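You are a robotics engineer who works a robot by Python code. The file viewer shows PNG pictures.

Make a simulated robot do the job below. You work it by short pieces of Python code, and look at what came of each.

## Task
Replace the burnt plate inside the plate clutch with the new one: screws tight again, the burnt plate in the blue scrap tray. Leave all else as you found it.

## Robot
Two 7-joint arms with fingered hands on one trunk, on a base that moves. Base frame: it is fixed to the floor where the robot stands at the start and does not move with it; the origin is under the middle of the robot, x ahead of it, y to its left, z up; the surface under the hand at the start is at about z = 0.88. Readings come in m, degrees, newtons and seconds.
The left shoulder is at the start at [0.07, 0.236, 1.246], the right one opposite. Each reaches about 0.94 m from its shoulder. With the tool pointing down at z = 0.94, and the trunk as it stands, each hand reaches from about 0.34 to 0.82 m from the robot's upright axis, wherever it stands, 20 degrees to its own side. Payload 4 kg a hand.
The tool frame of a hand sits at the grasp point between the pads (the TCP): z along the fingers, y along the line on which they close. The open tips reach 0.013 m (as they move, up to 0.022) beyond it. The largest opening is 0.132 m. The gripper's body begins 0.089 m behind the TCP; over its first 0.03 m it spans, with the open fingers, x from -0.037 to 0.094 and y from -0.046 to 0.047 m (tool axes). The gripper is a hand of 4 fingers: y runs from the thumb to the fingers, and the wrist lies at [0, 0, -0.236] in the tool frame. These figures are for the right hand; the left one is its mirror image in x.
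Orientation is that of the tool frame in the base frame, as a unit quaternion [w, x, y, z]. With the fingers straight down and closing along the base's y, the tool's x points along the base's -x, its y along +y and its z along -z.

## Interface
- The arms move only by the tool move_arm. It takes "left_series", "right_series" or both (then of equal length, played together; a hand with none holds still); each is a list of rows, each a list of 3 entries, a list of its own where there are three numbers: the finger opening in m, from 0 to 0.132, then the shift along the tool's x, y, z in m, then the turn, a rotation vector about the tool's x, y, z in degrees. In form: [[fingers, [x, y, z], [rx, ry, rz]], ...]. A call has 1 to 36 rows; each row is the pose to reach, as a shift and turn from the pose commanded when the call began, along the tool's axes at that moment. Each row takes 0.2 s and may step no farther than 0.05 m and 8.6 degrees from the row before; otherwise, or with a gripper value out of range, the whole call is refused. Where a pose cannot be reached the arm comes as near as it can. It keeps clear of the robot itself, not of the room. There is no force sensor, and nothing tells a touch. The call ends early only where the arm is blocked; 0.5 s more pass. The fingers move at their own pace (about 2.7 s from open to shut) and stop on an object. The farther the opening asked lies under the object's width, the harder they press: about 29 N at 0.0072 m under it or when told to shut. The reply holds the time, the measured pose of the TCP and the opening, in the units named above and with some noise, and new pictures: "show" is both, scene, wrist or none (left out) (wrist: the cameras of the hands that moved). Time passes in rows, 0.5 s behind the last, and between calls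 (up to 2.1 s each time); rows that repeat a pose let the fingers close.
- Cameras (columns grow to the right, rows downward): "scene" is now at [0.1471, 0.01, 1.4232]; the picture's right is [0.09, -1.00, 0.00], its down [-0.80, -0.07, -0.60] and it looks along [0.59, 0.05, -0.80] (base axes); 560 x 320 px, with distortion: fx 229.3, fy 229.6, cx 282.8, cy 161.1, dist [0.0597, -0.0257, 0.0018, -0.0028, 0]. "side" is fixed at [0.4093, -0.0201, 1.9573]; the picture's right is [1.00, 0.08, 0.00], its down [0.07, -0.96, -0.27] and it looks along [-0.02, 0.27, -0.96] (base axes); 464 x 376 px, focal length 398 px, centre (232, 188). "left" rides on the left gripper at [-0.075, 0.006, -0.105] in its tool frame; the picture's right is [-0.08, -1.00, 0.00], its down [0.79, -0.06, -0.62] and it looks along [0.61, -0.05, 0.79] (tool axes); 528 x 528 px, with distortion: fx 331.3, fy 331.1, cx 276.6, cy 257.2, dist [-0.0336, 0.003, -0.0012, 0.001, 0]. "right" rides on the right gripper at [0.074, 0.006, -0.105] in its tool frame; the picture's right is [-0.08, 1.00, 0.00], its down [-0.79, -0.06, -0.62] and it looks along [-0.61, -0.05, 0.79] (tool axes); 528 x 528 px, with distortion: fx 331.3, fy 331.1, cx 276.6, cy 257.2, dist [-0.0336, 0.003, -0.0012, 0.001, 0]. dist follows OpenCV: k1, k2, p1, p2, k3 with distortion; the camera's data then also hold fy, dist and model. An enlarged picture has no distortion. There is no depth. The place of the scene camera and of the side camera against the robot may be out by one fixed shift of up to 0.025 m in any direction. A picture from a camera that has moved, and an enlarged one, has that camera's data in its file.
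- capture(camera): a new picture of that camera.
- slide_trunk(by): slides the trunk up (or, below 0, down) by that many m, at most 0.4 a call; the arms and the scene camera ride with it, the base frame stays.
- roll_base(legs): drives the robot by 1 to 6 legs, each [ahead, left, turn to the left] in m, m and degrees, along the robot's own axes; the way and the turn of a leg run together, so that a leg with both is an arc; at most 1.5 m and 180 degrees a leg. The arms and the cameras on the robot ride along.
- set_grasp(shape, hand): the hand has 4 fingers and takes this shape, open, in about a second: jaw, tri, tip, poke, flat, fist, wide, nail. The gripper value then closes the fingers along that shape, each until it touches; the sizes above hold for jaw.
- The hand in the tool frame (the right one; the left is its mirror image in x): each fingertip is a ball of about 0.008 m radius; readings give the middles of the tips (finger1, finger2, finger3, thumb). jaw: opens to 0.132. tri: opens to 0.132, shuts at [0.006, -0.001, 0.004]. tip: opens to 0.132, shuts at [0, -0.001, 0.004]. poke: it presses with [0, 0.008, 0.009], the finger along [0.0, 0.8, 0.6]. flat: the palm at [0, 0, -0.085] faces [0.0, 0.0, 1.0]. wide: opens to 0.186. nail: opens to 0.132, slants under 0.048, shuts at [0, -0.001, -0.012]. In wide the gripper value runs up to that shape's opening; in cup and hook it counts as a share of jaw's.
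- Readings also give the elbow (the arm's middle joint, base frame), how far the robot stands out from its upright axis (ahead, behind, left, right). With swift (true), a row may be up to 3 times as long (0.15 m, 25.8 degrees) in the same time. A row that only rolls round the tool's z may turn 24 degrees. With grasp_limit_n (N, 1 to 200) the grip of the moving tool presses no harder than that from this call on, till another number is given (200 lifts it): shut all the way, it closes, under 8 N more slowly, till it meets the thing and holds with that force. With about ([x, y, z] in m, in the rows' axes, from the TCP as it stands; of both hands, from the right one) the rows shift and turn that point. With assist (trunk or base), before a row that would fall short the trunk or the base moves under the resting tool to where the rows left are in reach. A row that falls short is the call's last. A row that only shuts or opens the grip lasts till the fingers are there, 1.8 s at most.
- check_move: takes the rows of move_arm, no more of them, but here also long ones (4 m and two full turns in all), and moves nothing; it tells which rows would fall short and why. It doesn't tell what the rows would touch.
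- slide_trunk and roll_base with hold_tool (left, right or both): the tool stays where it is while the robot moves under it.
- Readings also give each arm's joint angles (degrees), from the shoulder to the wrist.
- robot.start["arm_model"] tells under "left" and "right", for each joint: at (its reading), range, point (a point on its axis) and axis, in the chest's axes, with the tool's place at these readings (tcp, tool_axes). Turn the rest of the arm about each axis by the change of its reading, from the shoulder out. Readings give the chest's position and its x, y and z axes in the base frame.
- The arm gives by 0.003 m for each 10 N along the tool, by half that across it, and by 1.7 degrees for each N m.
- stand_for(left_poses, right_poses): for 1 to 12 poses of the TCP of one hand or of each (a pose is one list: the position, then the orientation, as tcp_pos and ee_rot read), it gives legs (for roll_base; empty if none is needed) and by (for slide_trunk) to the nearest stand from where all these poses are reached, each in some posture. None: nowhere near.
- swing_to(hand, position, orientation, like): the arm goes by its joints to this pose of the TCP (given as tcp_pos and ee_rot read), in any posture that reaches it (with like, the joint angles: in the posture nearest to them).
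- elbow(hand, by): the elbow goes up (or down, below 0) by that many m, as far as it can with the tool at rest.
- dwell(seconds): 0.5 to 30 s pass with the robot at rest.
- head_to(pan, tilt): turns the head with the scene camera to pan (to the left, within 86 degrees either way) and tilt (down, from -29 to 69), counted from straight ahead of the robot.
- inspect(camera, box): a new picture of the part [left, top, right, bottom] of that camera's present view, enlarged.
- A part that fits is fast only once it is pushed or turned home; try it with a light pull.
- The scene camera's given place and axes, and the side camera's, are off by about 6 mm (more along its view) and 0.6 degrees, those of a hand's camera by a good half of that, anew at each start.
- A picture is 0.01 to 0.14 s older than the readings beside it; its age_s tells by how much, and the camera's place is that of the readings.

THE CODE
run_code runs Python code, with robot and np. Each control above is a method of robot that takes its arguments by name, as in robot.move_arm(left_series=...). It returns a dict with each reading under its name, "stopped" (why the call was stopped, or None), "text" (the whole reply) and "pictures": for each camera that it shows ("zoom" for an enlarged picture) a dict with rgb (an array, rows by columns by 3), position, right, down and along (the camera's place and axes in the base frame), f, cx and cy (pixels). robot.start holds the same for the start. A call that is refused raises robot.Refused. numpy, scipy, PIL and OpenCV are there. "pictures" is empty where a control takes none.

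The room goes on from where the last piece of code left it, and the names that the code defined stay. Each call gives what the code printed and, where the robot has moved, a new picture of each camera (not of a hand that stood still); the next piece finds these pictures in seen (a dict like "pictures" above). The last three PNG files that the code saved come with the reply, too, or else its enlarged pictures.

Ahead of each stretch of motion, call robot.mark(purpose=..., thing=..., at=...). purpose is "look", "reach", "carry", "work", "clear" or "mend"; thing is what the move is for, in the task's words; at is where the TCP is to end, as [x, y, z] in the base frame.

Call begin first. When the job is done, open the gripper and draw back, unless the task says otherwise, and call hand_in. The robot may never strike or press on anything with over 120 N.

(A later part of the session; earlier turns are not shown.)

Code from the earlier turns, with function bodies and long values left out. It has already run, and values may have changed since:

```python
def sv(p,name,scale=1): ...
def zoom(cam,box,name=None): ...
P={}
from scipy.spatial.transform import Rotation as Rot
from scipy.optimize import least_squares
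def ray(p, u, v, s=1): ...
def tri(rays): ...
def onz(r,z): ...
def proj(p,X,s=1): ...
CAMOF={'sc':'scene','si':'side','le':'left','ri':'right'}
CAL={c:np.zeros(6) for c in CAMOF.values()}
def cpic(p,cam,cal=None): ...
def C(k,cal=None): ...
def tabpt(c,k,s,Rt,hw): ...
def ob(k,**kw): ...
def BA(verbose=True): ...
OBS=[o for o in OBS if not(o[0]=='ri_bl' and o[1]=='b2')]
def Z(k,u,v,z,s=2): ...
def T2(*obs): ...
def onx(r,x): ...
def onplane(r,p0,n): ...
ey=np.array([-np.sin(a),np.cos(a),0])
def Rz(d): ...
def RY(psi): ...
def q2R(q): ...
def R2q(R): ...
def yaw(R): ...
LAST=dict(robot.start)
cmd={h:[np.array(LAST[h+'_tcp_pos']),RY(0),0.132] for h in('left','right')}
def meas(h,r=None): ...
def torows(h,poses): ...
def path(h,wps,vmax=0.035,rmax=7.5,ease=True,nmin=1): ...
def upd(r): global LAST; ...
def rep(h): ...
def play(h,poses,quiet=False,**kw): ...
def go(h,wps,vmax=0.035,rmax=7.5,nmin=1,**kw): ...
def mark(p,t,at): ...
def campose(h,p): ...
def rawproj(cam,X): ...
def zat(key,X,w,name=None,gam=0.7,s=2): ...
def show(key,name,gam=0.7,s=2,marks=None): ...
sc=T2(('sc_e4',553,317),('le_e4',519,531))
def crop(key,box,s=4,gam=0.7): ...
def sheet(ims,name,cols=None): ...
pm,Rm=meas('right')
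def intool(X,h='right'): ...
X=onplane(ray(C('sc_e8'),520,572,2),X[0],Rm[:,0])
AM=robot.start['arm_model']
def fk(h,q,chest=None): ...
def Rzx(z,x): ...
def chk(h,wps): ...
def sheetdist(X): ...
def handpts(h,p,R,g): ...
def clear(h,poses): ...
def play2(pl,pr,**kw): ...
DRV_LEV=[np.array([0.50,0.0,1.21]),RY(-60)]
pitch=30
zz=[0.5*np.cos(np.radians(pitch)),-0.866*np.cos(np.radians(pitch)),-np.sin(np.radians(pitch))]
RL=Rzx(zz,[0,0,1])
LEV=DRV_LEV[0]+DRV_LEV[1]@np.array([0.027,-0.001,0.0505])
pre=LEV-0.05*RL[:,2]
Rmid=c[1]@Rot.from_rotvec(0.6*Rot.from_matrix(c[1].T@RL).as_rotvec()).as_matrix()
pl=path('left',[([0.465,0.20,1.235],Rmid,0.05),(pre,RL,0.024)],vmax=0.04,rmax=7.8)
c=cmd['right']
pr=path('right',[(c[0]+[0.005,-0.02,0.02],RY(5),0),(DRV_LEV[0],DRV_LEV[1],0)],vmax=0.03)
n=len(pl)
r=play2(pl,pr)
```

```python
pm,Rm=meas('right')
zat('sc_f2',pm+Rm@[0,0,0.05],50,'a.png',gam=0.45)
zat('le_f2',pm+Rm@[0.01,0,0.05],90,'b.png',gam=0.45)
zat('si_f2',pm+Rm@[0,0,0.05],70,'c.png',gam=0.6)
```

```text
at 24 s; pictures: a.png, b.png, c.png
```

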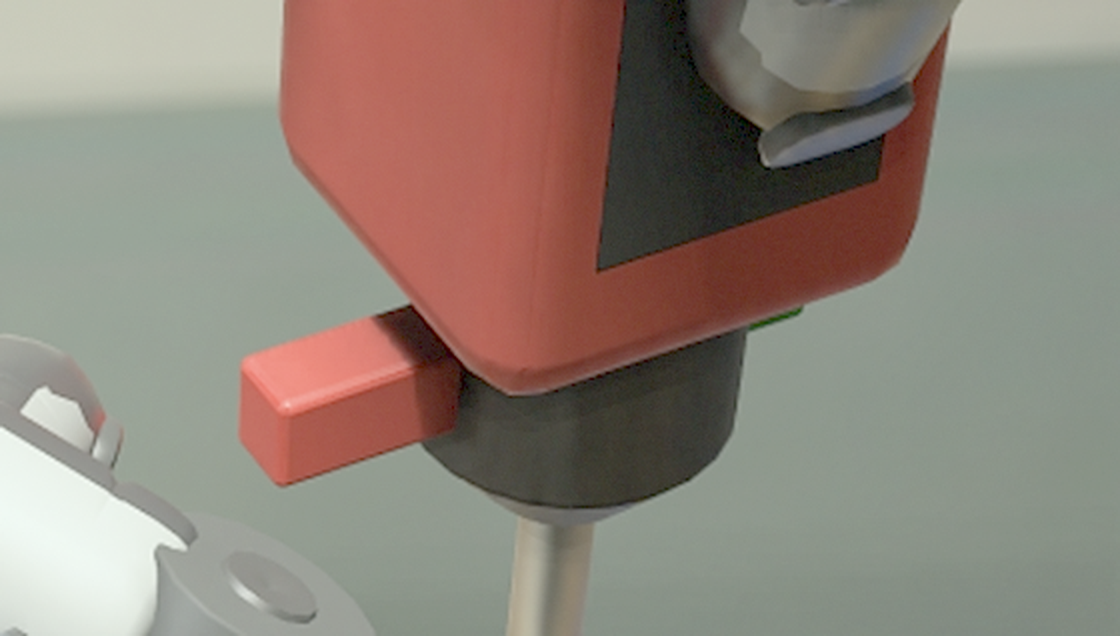

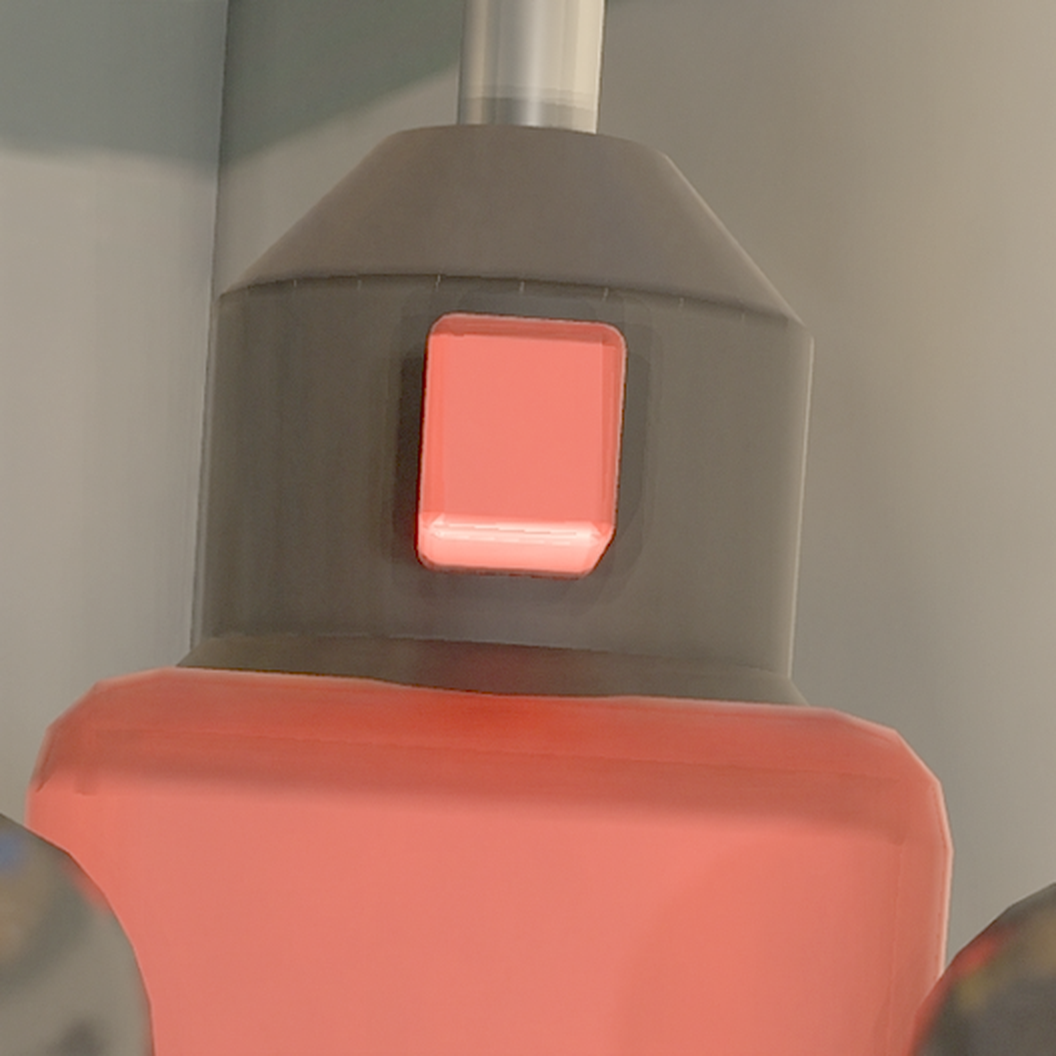

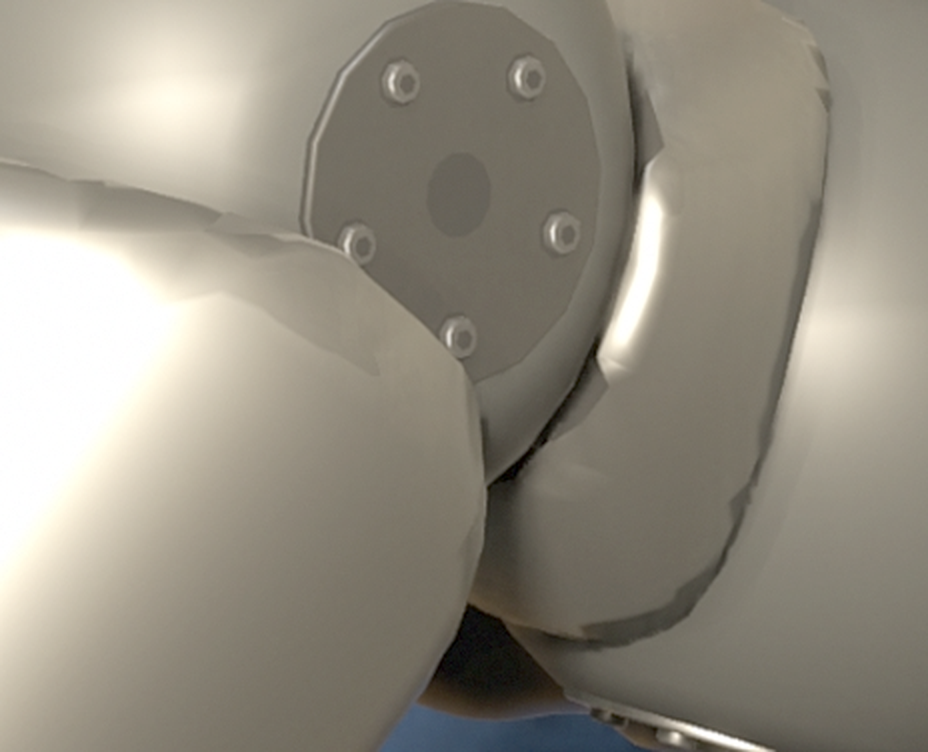

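```python
X=T2(('le_f2',520,422),('sc_f2',263,424));print(X,'in right',intool(X[0]),'in left',intool(X[0],'left'))
pm,Rm=meas('right')
G=onplane(ray(C('sc_f2'),802,313,2),pm+Rm@[0,-0.0046,0],Rm[:,1]);print('green end',intool(G))
pl_,Rl_=meas('left')
for t in LAST['left_fingertips'][1::2]:
    Y=pl_+Rl_@np.array(t);print(proj(C('le_f1'),Y,2), 2*P['le_f1']['f']*0.009/((Y-P['le_f1']['position'])@P['le_f1']['along']))
print(campose('left',P['le_f1']),pl_)
```

```text
(array([0.4836, 0.0233, 1.1567]), array([0.0008, 0.0008])) in right [ 0.0285 -0.0009  0.0521] in left [-0.007   0.0006  0.0485]
green end [-0.0217 -0.0046  0.0532]
[325.798  667.1392] 91.74163891719387
[755.5408 694.004 ] 90.16503948147799
[0.4642 0.055  1.1865] [0.465 0.057 1.187]
at 24 s; pictures: none, as the robot has not moved
```

```python
OFF={'right':np.array([0.074,0.006,-0.105]),'left':np.array([-0.075,0.006,-0.105])}
def nomM(h):
    if h=='right': M=np.array([[-0.0775,0.997,0],[-0.7851,-0.0611,-0.6164],[-0.6145,-0.0478,0.7875]]).T
    else: M=np.array([[-0.078,-0.997,0],[0.7851,-0.0611,-0.6164],[0.6145,-0.0478,0.7875]]).T
    U,_,Vt=np.linalg.svd(M);return U@Vt
def tcp_from_pic(k):
    p=P[k];h=CAMOF[k[:2]];M=np.stack([p['right'],p['down'],p['along']],1);U,_,Vt=np.linalg.svd(M);M=U@Vt
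    R=M@nomM(h).T;return p['position']-R@OFF[h],R
for k in('ri_bl','ri_d1','ri_d4','ri_d5','ri_e1','ri_e8','le_cl','le_e1','le_f1'):
    p,R=tcp_from_pic(k);print(k,p,np.round(R[:,2],4),round(yaw(R),2))
SIL=[] # (pic, centre in tool, kind, points)
SIL+=[('le_f1',(0,0.0198,0.0048),0,[(394,628),(385,585),(355,555),(383,675)]),('le_f1',(0,-0.022,0.004),1,[(648,660),(660,612),(700,572),(655,705)])]
SIL+=[('ri_d1',(0,0.041,0.005),0,[(890,570),(900,528),(930,497),(905,610)]),('ri_d1',(0.023,0.041,0.005),0,[(911,345),(925,297),(962,262),(925,395)]),('ri_d1',(-0.023,0.041,0.005),0,[(871,750),(885,710),(885,795)]),('ri_d1',(0,-0.043,0.004),1,[(210,625),(195,580),(160,545),(200,668)])]
ob('le_f2',pin=(520,422));ob('sc_f2',pin=(263,424))
ob('sc_e2',S1=(576,396),tip1=(546,236));ob('le_e2',S1=(539,460),tip1=(748,601))
ob('ri_e1',S2=(215,368),S1=(561,337),T2p=(750,52),T2m=(808,158),T5p=(64,577),T5m=(127,653))
ob('ri_d4',b2=(848,417))
VIEW={k:(k[:2]+('0' if k[3:] in('cl','dr','np','bl','tr','sh','all','rh','lh') else k[3:4] if k[:2]=='le' or k[3]=='f' else k[3:])) for k in P}
VIEW['ri_d2']=VIEW['ri_d3']=VIEW['ri_d1']
def BA(verbose=True):
    free=sorted({n for _,n,_,_ in OBS if n[0] not in 'NTS'})
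    views=sorted({VIEW.get(o[0],o[0]) for o in OBS if o[0][:2]!='si'})
    x0=[np.concatenate([CAL[c] for c in CAL]),[0.622,0.198,0.893,1.747],[0.442,0.135,0.946,0.174],[0.065,0.0076],[0.442,0.135,0.982,0.17,0.027],[0.009,0.009]]
    for n in free: x0.append(tri([ray(C(k),u,v,2) for k,m,u,v in OBS if m==n])[0])
    x0.append(np.zeros(6*len(views)));x0=np.concatenate(x0);nv=41+3*len(free)
    def unpack(x):
        cal={c:x[6*i:6*i+6] for i,c in enumerate(CAL)}
        N,T,g,S=x[24:28],x[28:32],x[32:34],x[34:39]
        pts={n:x[41+3*i:44+3*i] for i,n in enumerate(free)}
        for k in range(6):
            for s,t in((1,'p'),(-1,'m')):
                pts[f'N{k}{t}']=tabpt(N,k,s,*g);pts[f'T{k}{t}']=tabpt(T,k,s,*g)
        for k in range(3): pts[f'S{k}']=np.array([S[0]+S[4]*np.cos(S[3]+k*2*np.pi/3),S[1]+S[4]*np.sin(S[3]+k*2*np.pi/3),S[2]])
        return cal,pts,N,T,g,S,{v:x[nv+6*i:nv+6*i+6] for i,v in enumerate(views)}
    TP={s[0]:tcp_from_pic(s[0]) for s in SIL}
    def res(x):
        cal,pts,N,T,g,S,dv=unpack(x)
        cp={k:cpic(P[k],'x',{'x':cal[CAMOF[k[:2]]]+dv.get(VIEW.get(k,k),0)}) for k in {o[0] for o in OBS}}
        r=[(proj(cp[k],pts[n],2)-[u,v])/1.5 for k,n,u,v in OBS]
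        for c in cal:
            st,sr=(0.012,0.008) if c in('scene','side') else (0.003,0.005)
            r.append(cal[c]/np.array([st]*3+[sr]*3))
        for k,ct,kind,uv in SIL:
            X=TP[k][0]+TP[k][1]@np.array(ct);q=C(k,cal)
            for u,v in uv:
                o,d=ray(q,u,v,2);r.append([(np.linalg.norm(np.cross(d,X-o))-x[39+kind])/0.0004])
        r.append((x[39:41]-0.009)/0.0005)
        for v in dv: r.append(dv[v]/np.array([0.0003]*3+[0.0006]*3))
        r.append((S[:2]-T[:2])/0.0004)
        return np.concatenate(r)
    s=least_squares(res,x0,x_scale=0.001,loss='soft_l1',f_scale=2,max_nfev=40)
    cal,pts,N,T,g,S,dv=unpack(s.x)
    r=s.fun[:2*len(OBS)].reshape(-1,2)*1.5
    if verbose:
        print('rms',np.sqrt((r**2).mean()),'tip radii',s.x[39:41],'sil',np.round(s.fun[2*len(OBS)+24:2*len(OBS)+24+sum(len(q[3]) for q in SIL)]*0.4,2))
        for o,e in zip(OBS,r):
            if np.abs(e).max()>4: print(o,e)
        for c in cal: print(c,cal[c][:3]*1000,np.degrees(cal[c][3:]))
        for v in dv: print('  ',v,np.round(dv[v][:3]*1000,2),np.round(np.degrees(dv[v][3:]),3))
        print('N',N,np.degrees(N[3]),'T',T,np.degrees(T[3]),'g',g,'S',S,np.degrees(S[3]))
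        for n in free: print(n,pts[n])
    return cal,pts
cal,pts=BA()
```

```text
ri_bl [ 0.552  -0.0837  1.13  ] [ 0.  0. -1.] -0.0
ri_d1 [ 0.4183 -0.0932  1.1397] [-0.0016 -0.0005 -1.    ] 9.86
ri_d4 [ 0.418  -0.0936  1.0407] [ 0.0003 -0.0009 -1.    ] 9.83
ri_d5 [ 0.4182 -0.0934  1.0407] [ 0.0008  0.0004 -1.    ] 9.84
ri_e1 [0.4247 0.1556 1.1615] [-0.0004 -0.0015 -1.    ] 9.91
ri_e8 [0.4212 0.1569 1.1515] [ 0.0006 -0.0003 -1.    ] 9.77
le_cl [0.4993 0.403  1.2064] [-0.0026 -0.0001 -1.    ] 0.01
le_e1 [0.4995 0.4025 1.2064] [-0.0036 -0.0007 -1.    ] 0.0
le_f1 [0.4641 0.0549 1.1862] [ 0.4318 -0.7502 -0.5008] 119.89
rms 9.125410085001274 tip radii [0.0083 0.0091] sil [-0.11  0.13 -0.01  0.11 -0.22 -0.04  0.29  0.15  0.    0.09 -0.04 -0.38 -0.05 -0.15 -0.5  -0.06  0.26  0.08  0.18 -0.07 -0.06  0.22 -0.2 ]
('si_cl', 'T4m', 326, 583) [ 0.004  -4.0299]
('le_cl', 'T1p', 421, 473) [4.6593 1.7382]
('ri_e1', 'T5p', 64, 577) [61.6009 76.2471]
('ri_e1', 'T5m', 127, 653) [-64.8934 -74.4795]
scene [-11.1087  -0.9075 -22.1443] [-0.5336 -0.1909 -0.0962]
side [ -3.5666 -10.0308  -3.6721] [-0.0999 -0.2092  0.0515]
left [-0.8175  2.6952  4.5255] [-0.1143  0.0155  0.0665]
right [-1.1435  1.9    -2.0062] [ 0.1539 -0.273  -0.0787]
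   le0 [ 0.15 -0.04 -0.04] [0.001 0.014 0.002]
   lee [-0.1  -0.    0.07] [-0.001 -0.012 -0.002]
   lef [-0.01 -0.02 -0.  ] [ 0.001 -0.    -0.   ]
   ri0 [ 0.06  0.   -0.19] [ 0.002  0.005 -0.   ]
   rid1 [0.12 0.15 0.28] [-0.01  -0.003 -0.004]
   rid4 [-0.26 -0.13  0.04] [ 0.006 -0.013 -0.004]
   rie1 [ 0.09  0.   -0.17] [0.005 0.006 0.012]
   sc0 [ 0.08 -0.01  0.01] [-0.001  0.01  -0.   ]
   sce2 [-0.08  0.03 -0.02] [-0.004 -0.011 -0.   ]
   scf [-0.   -0.02 -0.  ] [ 0.002 -0.    -0.   ]
N [0.6199 0.199  0.8959 1.7505] 100.29380874989141 T [0.4406 0.135  0.9479 0.1765] 10.114528597408531 g [0.0648 0.0076] S [0.4405 0.1351 0.9844 0.1741 0.0269] 9.972871689431054
b1 [ 0.3749 -0.0465  0.9503]
b1b [ 0.3748 -0.0472  0.8839]
b2 [ 0.4436 -0.0342  0.9506]
b3 [ 0.4082 -0.2332  0.9509]
pin [0.4825 0.024  1.1591]
r1 [0.5728 0.2511 0.8928]
r2 [0.5819 0.2528 0.8927]
r3 [0.5938 0.1331 0.8943]
r4 [0.6031 0.1354 0.8936]
red [ 0.417  -0.0927  1.1063]
sh [0.5589 0.2947 0.8821]
tc [ 0.8055 -0.3249  0.88  ]
tip1 [0.4249 0.155  1.0073]
yel [ 0.4357 -0.1766  1.0773]
at 24 s; pictures: none, as the robot has not moved
```

```python
OBS=[(k,{'T5p':'T5m','T5m':'T5p'}[n],u,v) if k=='ri_e1' and n[:2]=='T5' else (k,n,u,v) for k,n,u,v in OBS]
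cal,pts=BA();CAL.update(cal)
def true(h):
    P[h[:2]+'_tmp']=robot.capture(camera=h)['pictures'][h];return tcp_from_pic(h[:2]+'_tmp')
def intool(X,h='right'):
    pm,Rm=true(h);return Rm.T@(np.asarray(X)-pm)
print('pin in left',intool(pts['pin'],'left'),'in right',intool(pts['pin']))
pr_,Rr_=true('right');pl_,Rl_=true('left')
print('err',pr_-cmd['right'][0],pl_-cmd['left'][0])
PINAX=Rr_[:,0].copy()
# ball mid-point (0,-0.001,0.0045) to 7 mm + 3 mm in front of the pin's end, 1 mm under its middle
want=pts['pin']+PINAX*0.010+[0,0,-0.001]
d=want-(pl_+Rl_@[0,-0.001,0.0045]);print(d)
c=cmd['left']
r=go('left',[(c[0]+d*0.5+[0,0,-0.003],c[1],0.006),(c[0]+d,c[1],0.002)],vmax=0.012)
zat('le_f3',pts['pin'],160,'a.png',gam=0.6);zat('ri_f3',pts['pin'],160,'b.png',gam=0.6)
```

```text
rms 1.0996100953215115 tip radii [0.0083 0.0091] sil [-0.09  0.15  0.    0.13 -0.21 -0.02  0.3   0.16 -0.01  0.08 -0.04 -0.39 -0.06 -0.16 -0.5  -0.08  0.25  0.08  0.17 -0.08 -0.08  0.2  -0.2 ]
('si_cl', 'T4m', 326, 583) [-0.0736 -4.1164]
('le_cl', 'T1p', 421, 473) [4.468  1.9391]
scene [-11.1966  -0.9705 -22.1634] [-0.5449 -0.1748 -0.1125]
side [ -3.547  -10.2004  -3.5768] [-0.1149 -0.2106  0.0491]
left [-0.8393  2.6937  4.7036] [-0.1043  0.0272  0.0576]
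right [-1.0381  1.9113 -2.071 ] [ 0.1537 -0.3121 -0.0989]
   le0 [ 0.16 -0.05 -0.02] [0.001 0.013 0.002]
   lee [-0.09 -0.    0.06] [-0.001 -0.01  -0.001]
   lef [-0.02 -0.02 -0.01] [ 0.001 -0.001 -0.   ]
   ri0 [ 0.07  0.01 -0.19] [0.002 0.007 0.001]
   rid1 [0.13 0.14 0.3 ] [-0.009 -0.002 -0.005]
   rid4 [-0.28 -0.14  0.04] [ 0.006 -0.014 -0.004]
   rie1 [ 0.11  0.02 -0.2 ] [0.003 0.005 0.012]
   sc0 [ 0.08 -0.    0.01] [-0.001  0.01  -0.   ]
   sce2 [-0.08  0.03 -0.02] [-0.004 -0.01  -0.   ]
   scf [-0.01 -0.03 -0.01] [ 0.003 -0.001 -0.   ]
N [0.6199 0.1989 0.8956 1.7505] 100.29657157702498 T [0.4406 0.1349 0.9477 0.1767] 10.121649759052557 g [0.0648 0.0076] S [0.4406 0.135  0.9843 0.1742 0.0269] 9.981747176162727
b1 [ 0.3749 -0.0466  0.9502]
b1b [ 0.3748 -0.0474  0.8837]
b2 [ 0.4437 -0.0343  0.9506]
b3 [ 0.4082 -0.2333  0.9509]
pin [0.4825 0.024  1.1591]
r1 [0.5728 0.2511 0.8925]
r2 [0.5819 0.2528 0.8925]
r3 [0.5938 0.1331 0.8941]
r4 [0.6032 0.1353 0.8934]
red [ 0.417  -0.0927  1.1063]
sh [0.5589 0.2946 0.8818]
tc [ 0.8055 -0.3251  0.8802]
tip1 [0.4249 0.155  1.0071]
yel [ 0.4357 -0.1766  1.0773]
pin in left [-0.0055 -0.0005  0.0447] in right [ 0.03   -0.0007  0.0507]
err [-0.0019 -0.0015 -0.0002] [ 0.0001 -0.0055  0.0017]
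[ 0.0105 -0.0194 -0.0259]
left t 25.5 pos [0.4734 0.0385 1.1602] yaw 120.0 err mm [-1.1213 -2.527   1.5658] rot err [-0.09  0.05 -0.05] gap 0.0 stopped None
   tips [[-0.0233, 0.1026, -0.0121], [0.0001, 0.0075, 0.0065], [0.0228, 0.1017, -0.0119], [0.0, -0.0088, 0.0043]] j [-48.9, 118.2, 59.4, 140.0, -23.1, -3.7, 21.6] chest [0.0038, 0.0005, 1.2462]
at 25 s; pictures: scene, left, side, a.png, b.png
```

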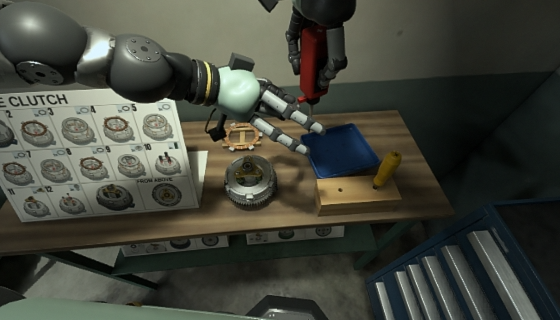

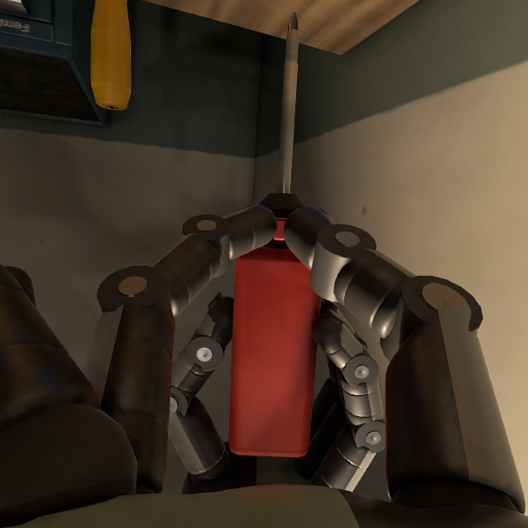

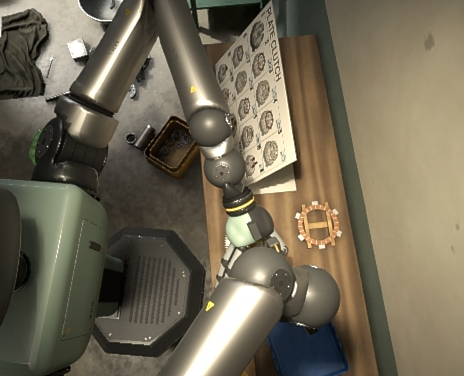

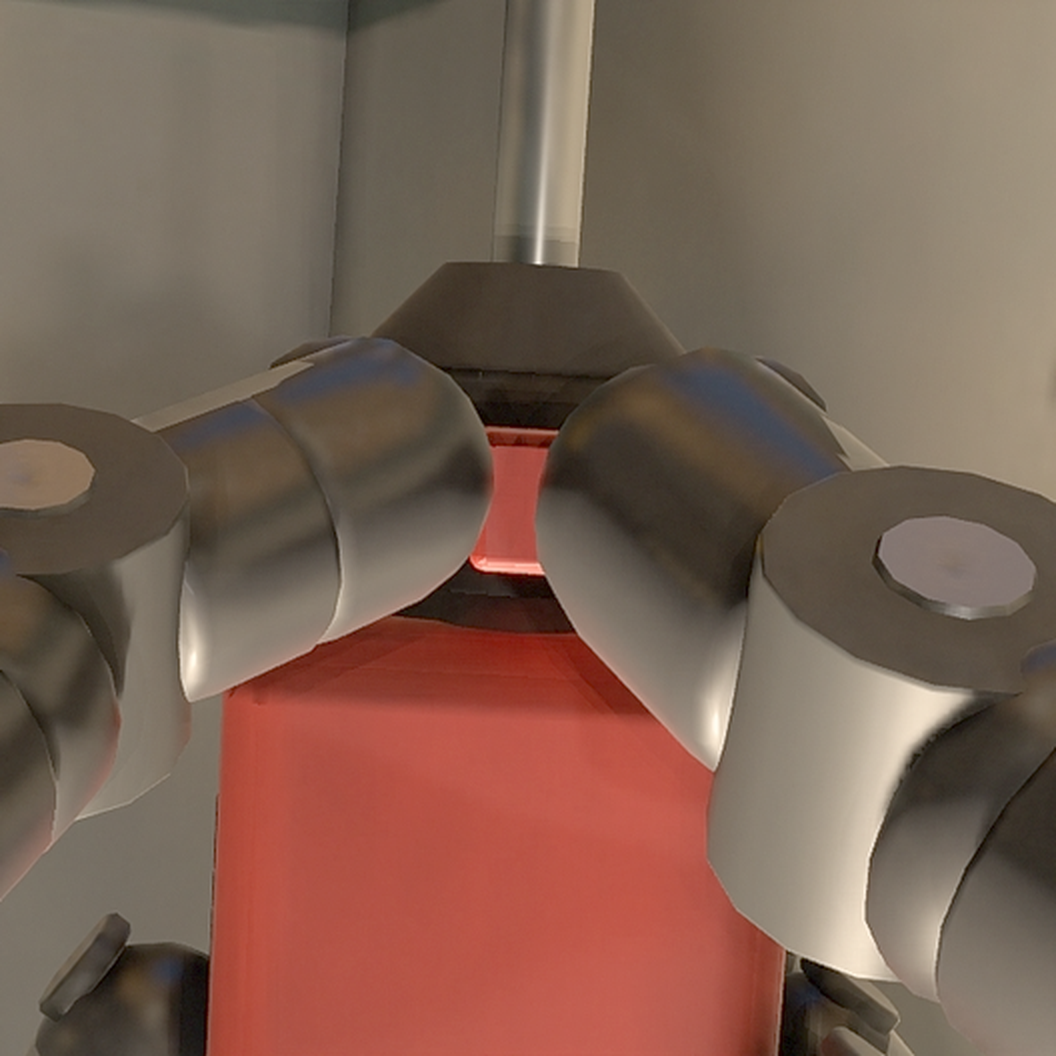

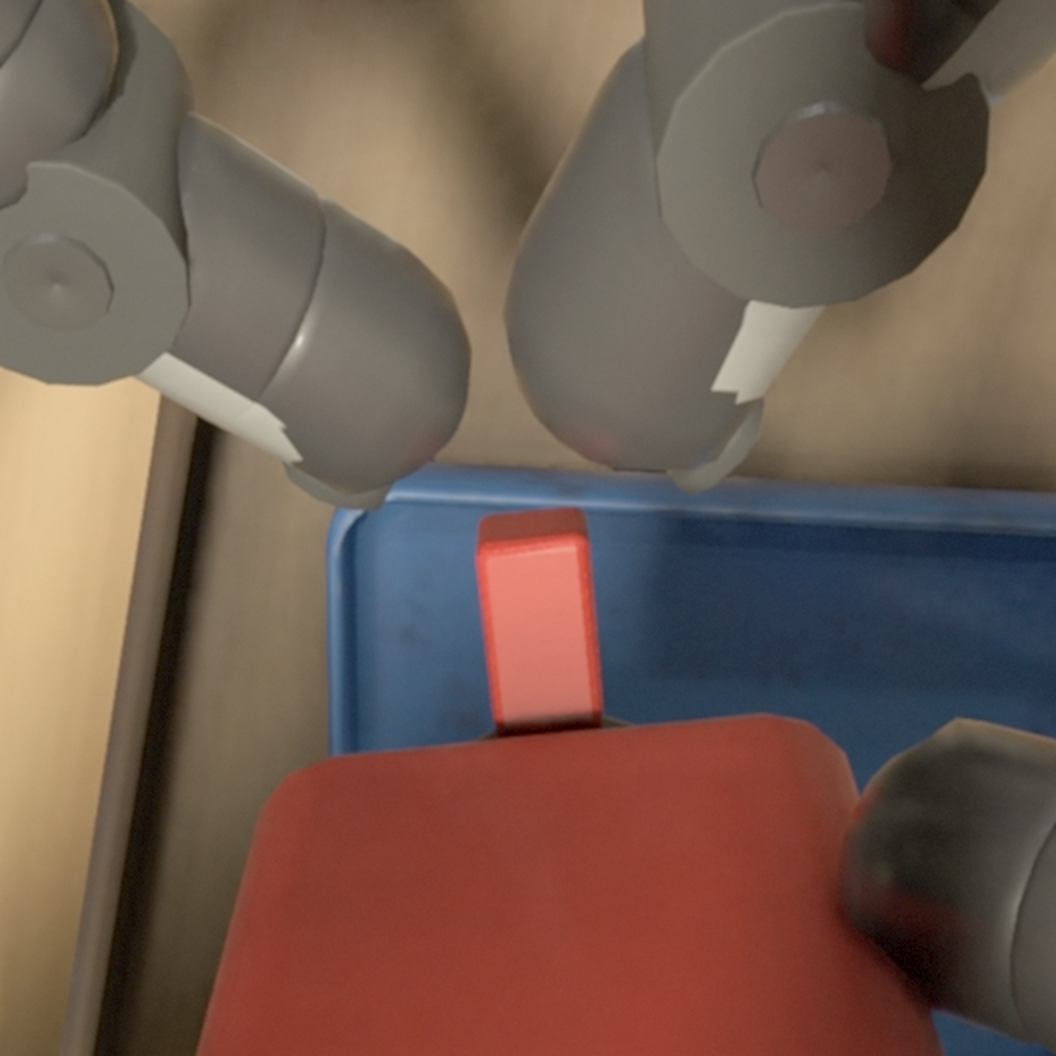

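```python
c=cmd['left']
mark('work','push the reversing pin of the red screwdriver',c[0]-PINAX*0.013)
p0=c[0].copy();side=-c[1][:,1]*0.001
r=go('left',[(p0-PINAX*0.004+side,c[1],0.0),(p0-PINAX*0.0125+side,c[1],0.0)],vmax=0.004)
pm,Rm=true('right')
zat('sc_f4',pm+Rm@[0,0,0.05],60,'a.png',gam=0.5);zat('ri_f4',pts['pin'],160,'b.png',gam=0.6)
```

```text
left t 27.1 pos [0.4802 0.0291 1.1596] yaw 120.0 err mm [-1.4568 -1.613   0.9638] rot err [-0.09  0.05 -0.05] gap 0.0 stopped None
   tips [[-0.0245, 0.0769, 0.0043], [0.0, 0.0049, 0.005], [0.0234, 0.0768, 0.005], [-0.0001, -0.0046, 0.0035]] j [-49.6, 120.7, 59.7, 138.6, -22.0, -4.5, 22.2] chest [0.0039, 0.0006, 1.2462]
at 27 s; pictures: scene, left, side, a.png, b.png
```

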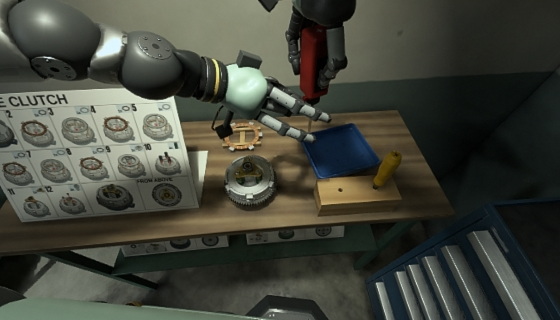

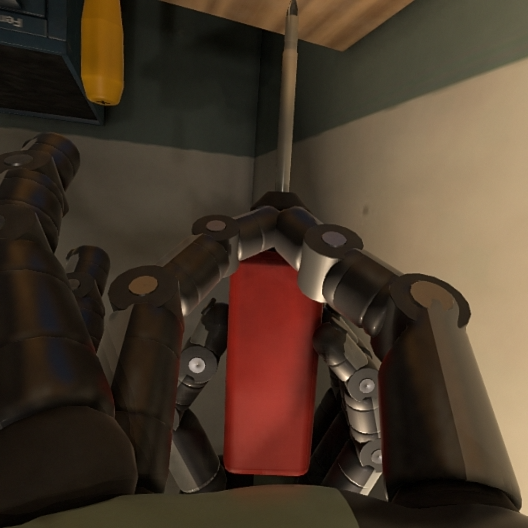

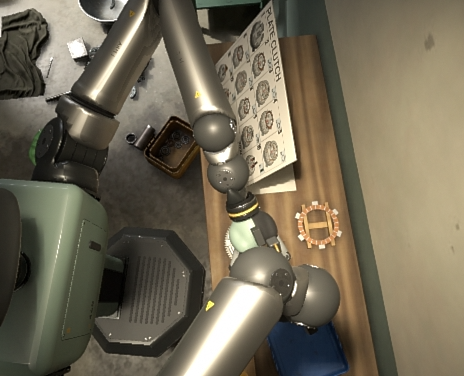

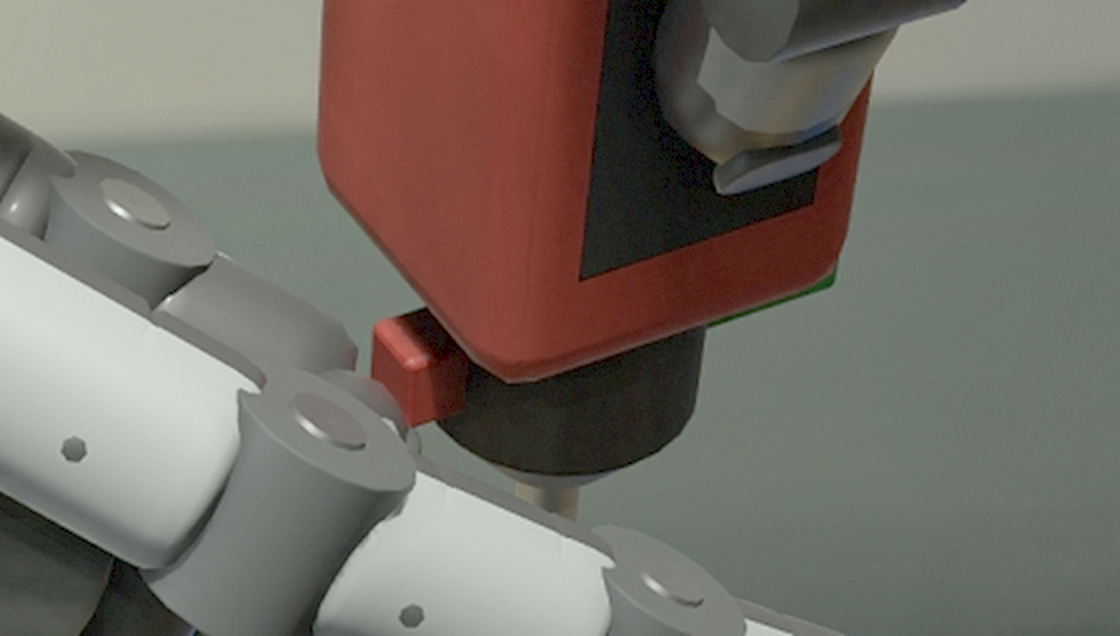

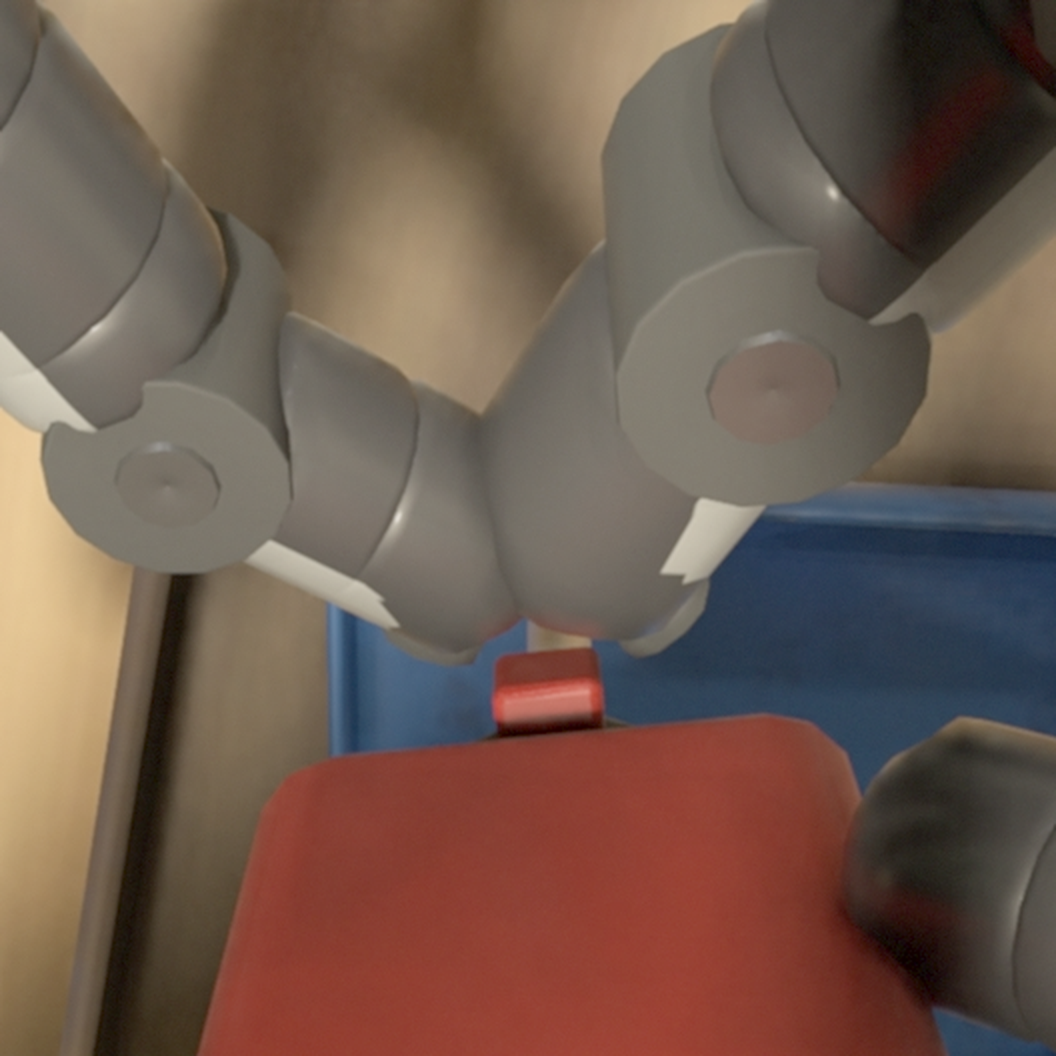

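```python
S=[pts[f'S{k}'] for k in range(3)]
pm,Rm=true('right')
zat('le_f5',pm+Rm@[0,0,0.15],100,'c.png',gam=0.6)
LPARK=[np.array([0.39,0.335,1.165]),RY(98)]
c=cmd['left']
def slerp(A,B,t): return A@Rot.from_rotvec(t*Rot.from_matrix(A.T@B).as_rotvec()).as_matrix()
pl=path('left',[(c[0]+PINAX*0.03+[0,0,0.005],c[1],0.01),([0.43,0.19,1.19],slerp(c[1],LPARK[1],0.55),0.08),(LPARK[0],LPARK[1],0.132)],vmax=0.04,rmax=7.5)
TIP=np.array([-0.0005,-0.0025,0.155])
c=cmd['right']
tg=S[1]+[0,0,0.012]-RY(10)@TIP+[0.002,0.001,0]
pr=[(c[0],c[1],0)]*5+path('right',[(tg+[0,-0.01,0.02],RY(10),0),(tg,RY(10),0)],vmax=0.025,rmax=6)
print(len(pl),len(pr),clear('left',pl),clear('right',pr))
n=max(len(pl),len(pr))
print(robot.check_move(left_series=torows('left',pl+[pl[-1]]*(n-len(pl))),right_series=torows('right',pr+[pr[-1]]*(n-len(pr))))['text'])
```

```text
11 19 0.03855459073969855 0.08591837303748141
every row is in reach
left fingertips at the last pose, as now bent (base frame): [[0.309, 0.345, 1.163], [0.383, 0.333, 1.162], [0.315, 0.3, 1.163], [0.393, 0.334, 1.164]]
right fingertips at the last pose, as now bent (base frame): [[0.396, 0.178, 1.146], [0.418, 0.184, 1.146], [0.441, 0.185, 1.146], [0.427, 0.132, 1.148]]
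at 27 s; pictures: scene, side, c.png
```

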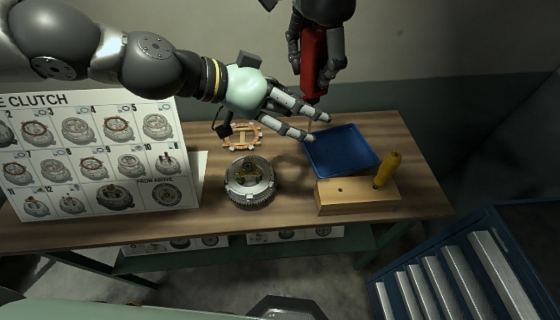

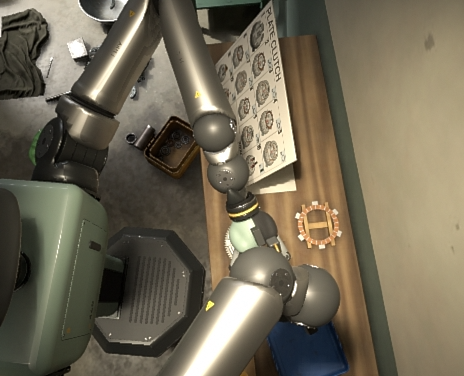

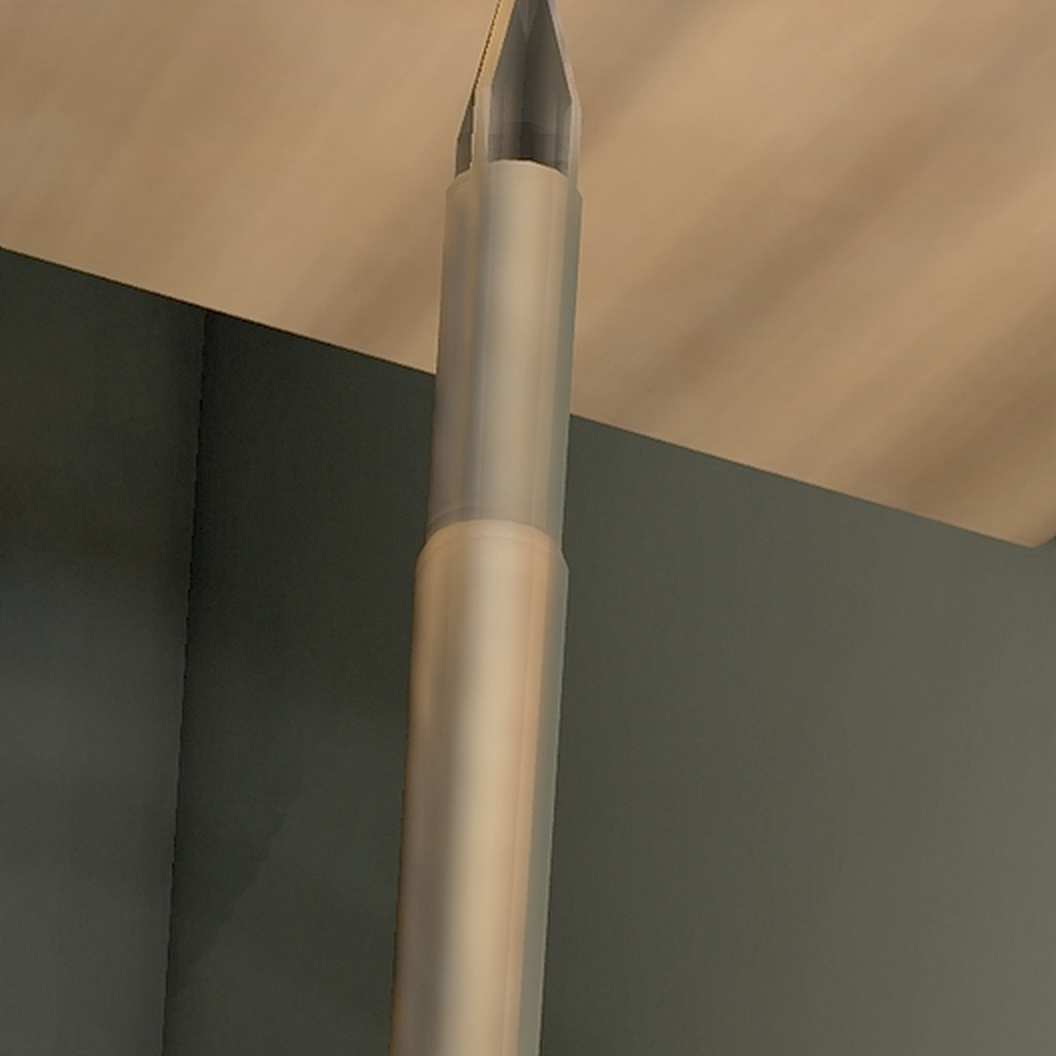

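```python
mark('carry','red screwdriver, now in reverse, to the first screw',tg)
r=play2(pl,pr)
pm,Rm=true('right');print(pm-cmd['right'][0])
zat('sc_g1',S[1]+[0,0,0.005],42,'a.png');zat('le_g1',S[1]+[0.012,-0.012,0.005],100,'b.png');zat('ri_g1',S[1]+[0,0,0.005],80,'c.png',gam=0.5)
```

```text
left t 31.4 pos [0.39   0.3331 1.1658] yaw 97.9 err mm [ 0.  -1.9  0.8] rot err [-0.17  0.15 -0.13] gap 0.1313 stopped None
   tips [[-0.0229, 0.1025, -0.0103], [-0.0002, 0.0742, 0.0053], [0.0228, 0.1032, -0.0121], [-0.0007, -0.0758, 0.0033]] j [-5.4, 134.7, 26.6, 124.6, -73.0, 45.2, -27.2] chest [0.0033, 0.0027, 1.2454]
right t 31.4 pos [0.4237 0.1577 1.1501] yaw 9.8 err mm [-0.6562 -1.2868 -1.1543] rot err [ 0.11  0.01 -0.24] gap 0.0356 stopped None
   tips [[0.0234, 0.0251, 0.0046], [-0.0004, 0.027, 0.0052], [-0.0225, 0.0238, 0.0052], [0.0001, -0.0254, 0.003]] j [144.3, -14.1, -113.8, 85.3, -52.0, 54.9, 97.6] chest [0.0033, 0.0027, 1.2454]
[-0.0031 -0.0013 -0.0012]
at 31 s; pictures: scene, right, left, side, a.png, b.png, c.png
```

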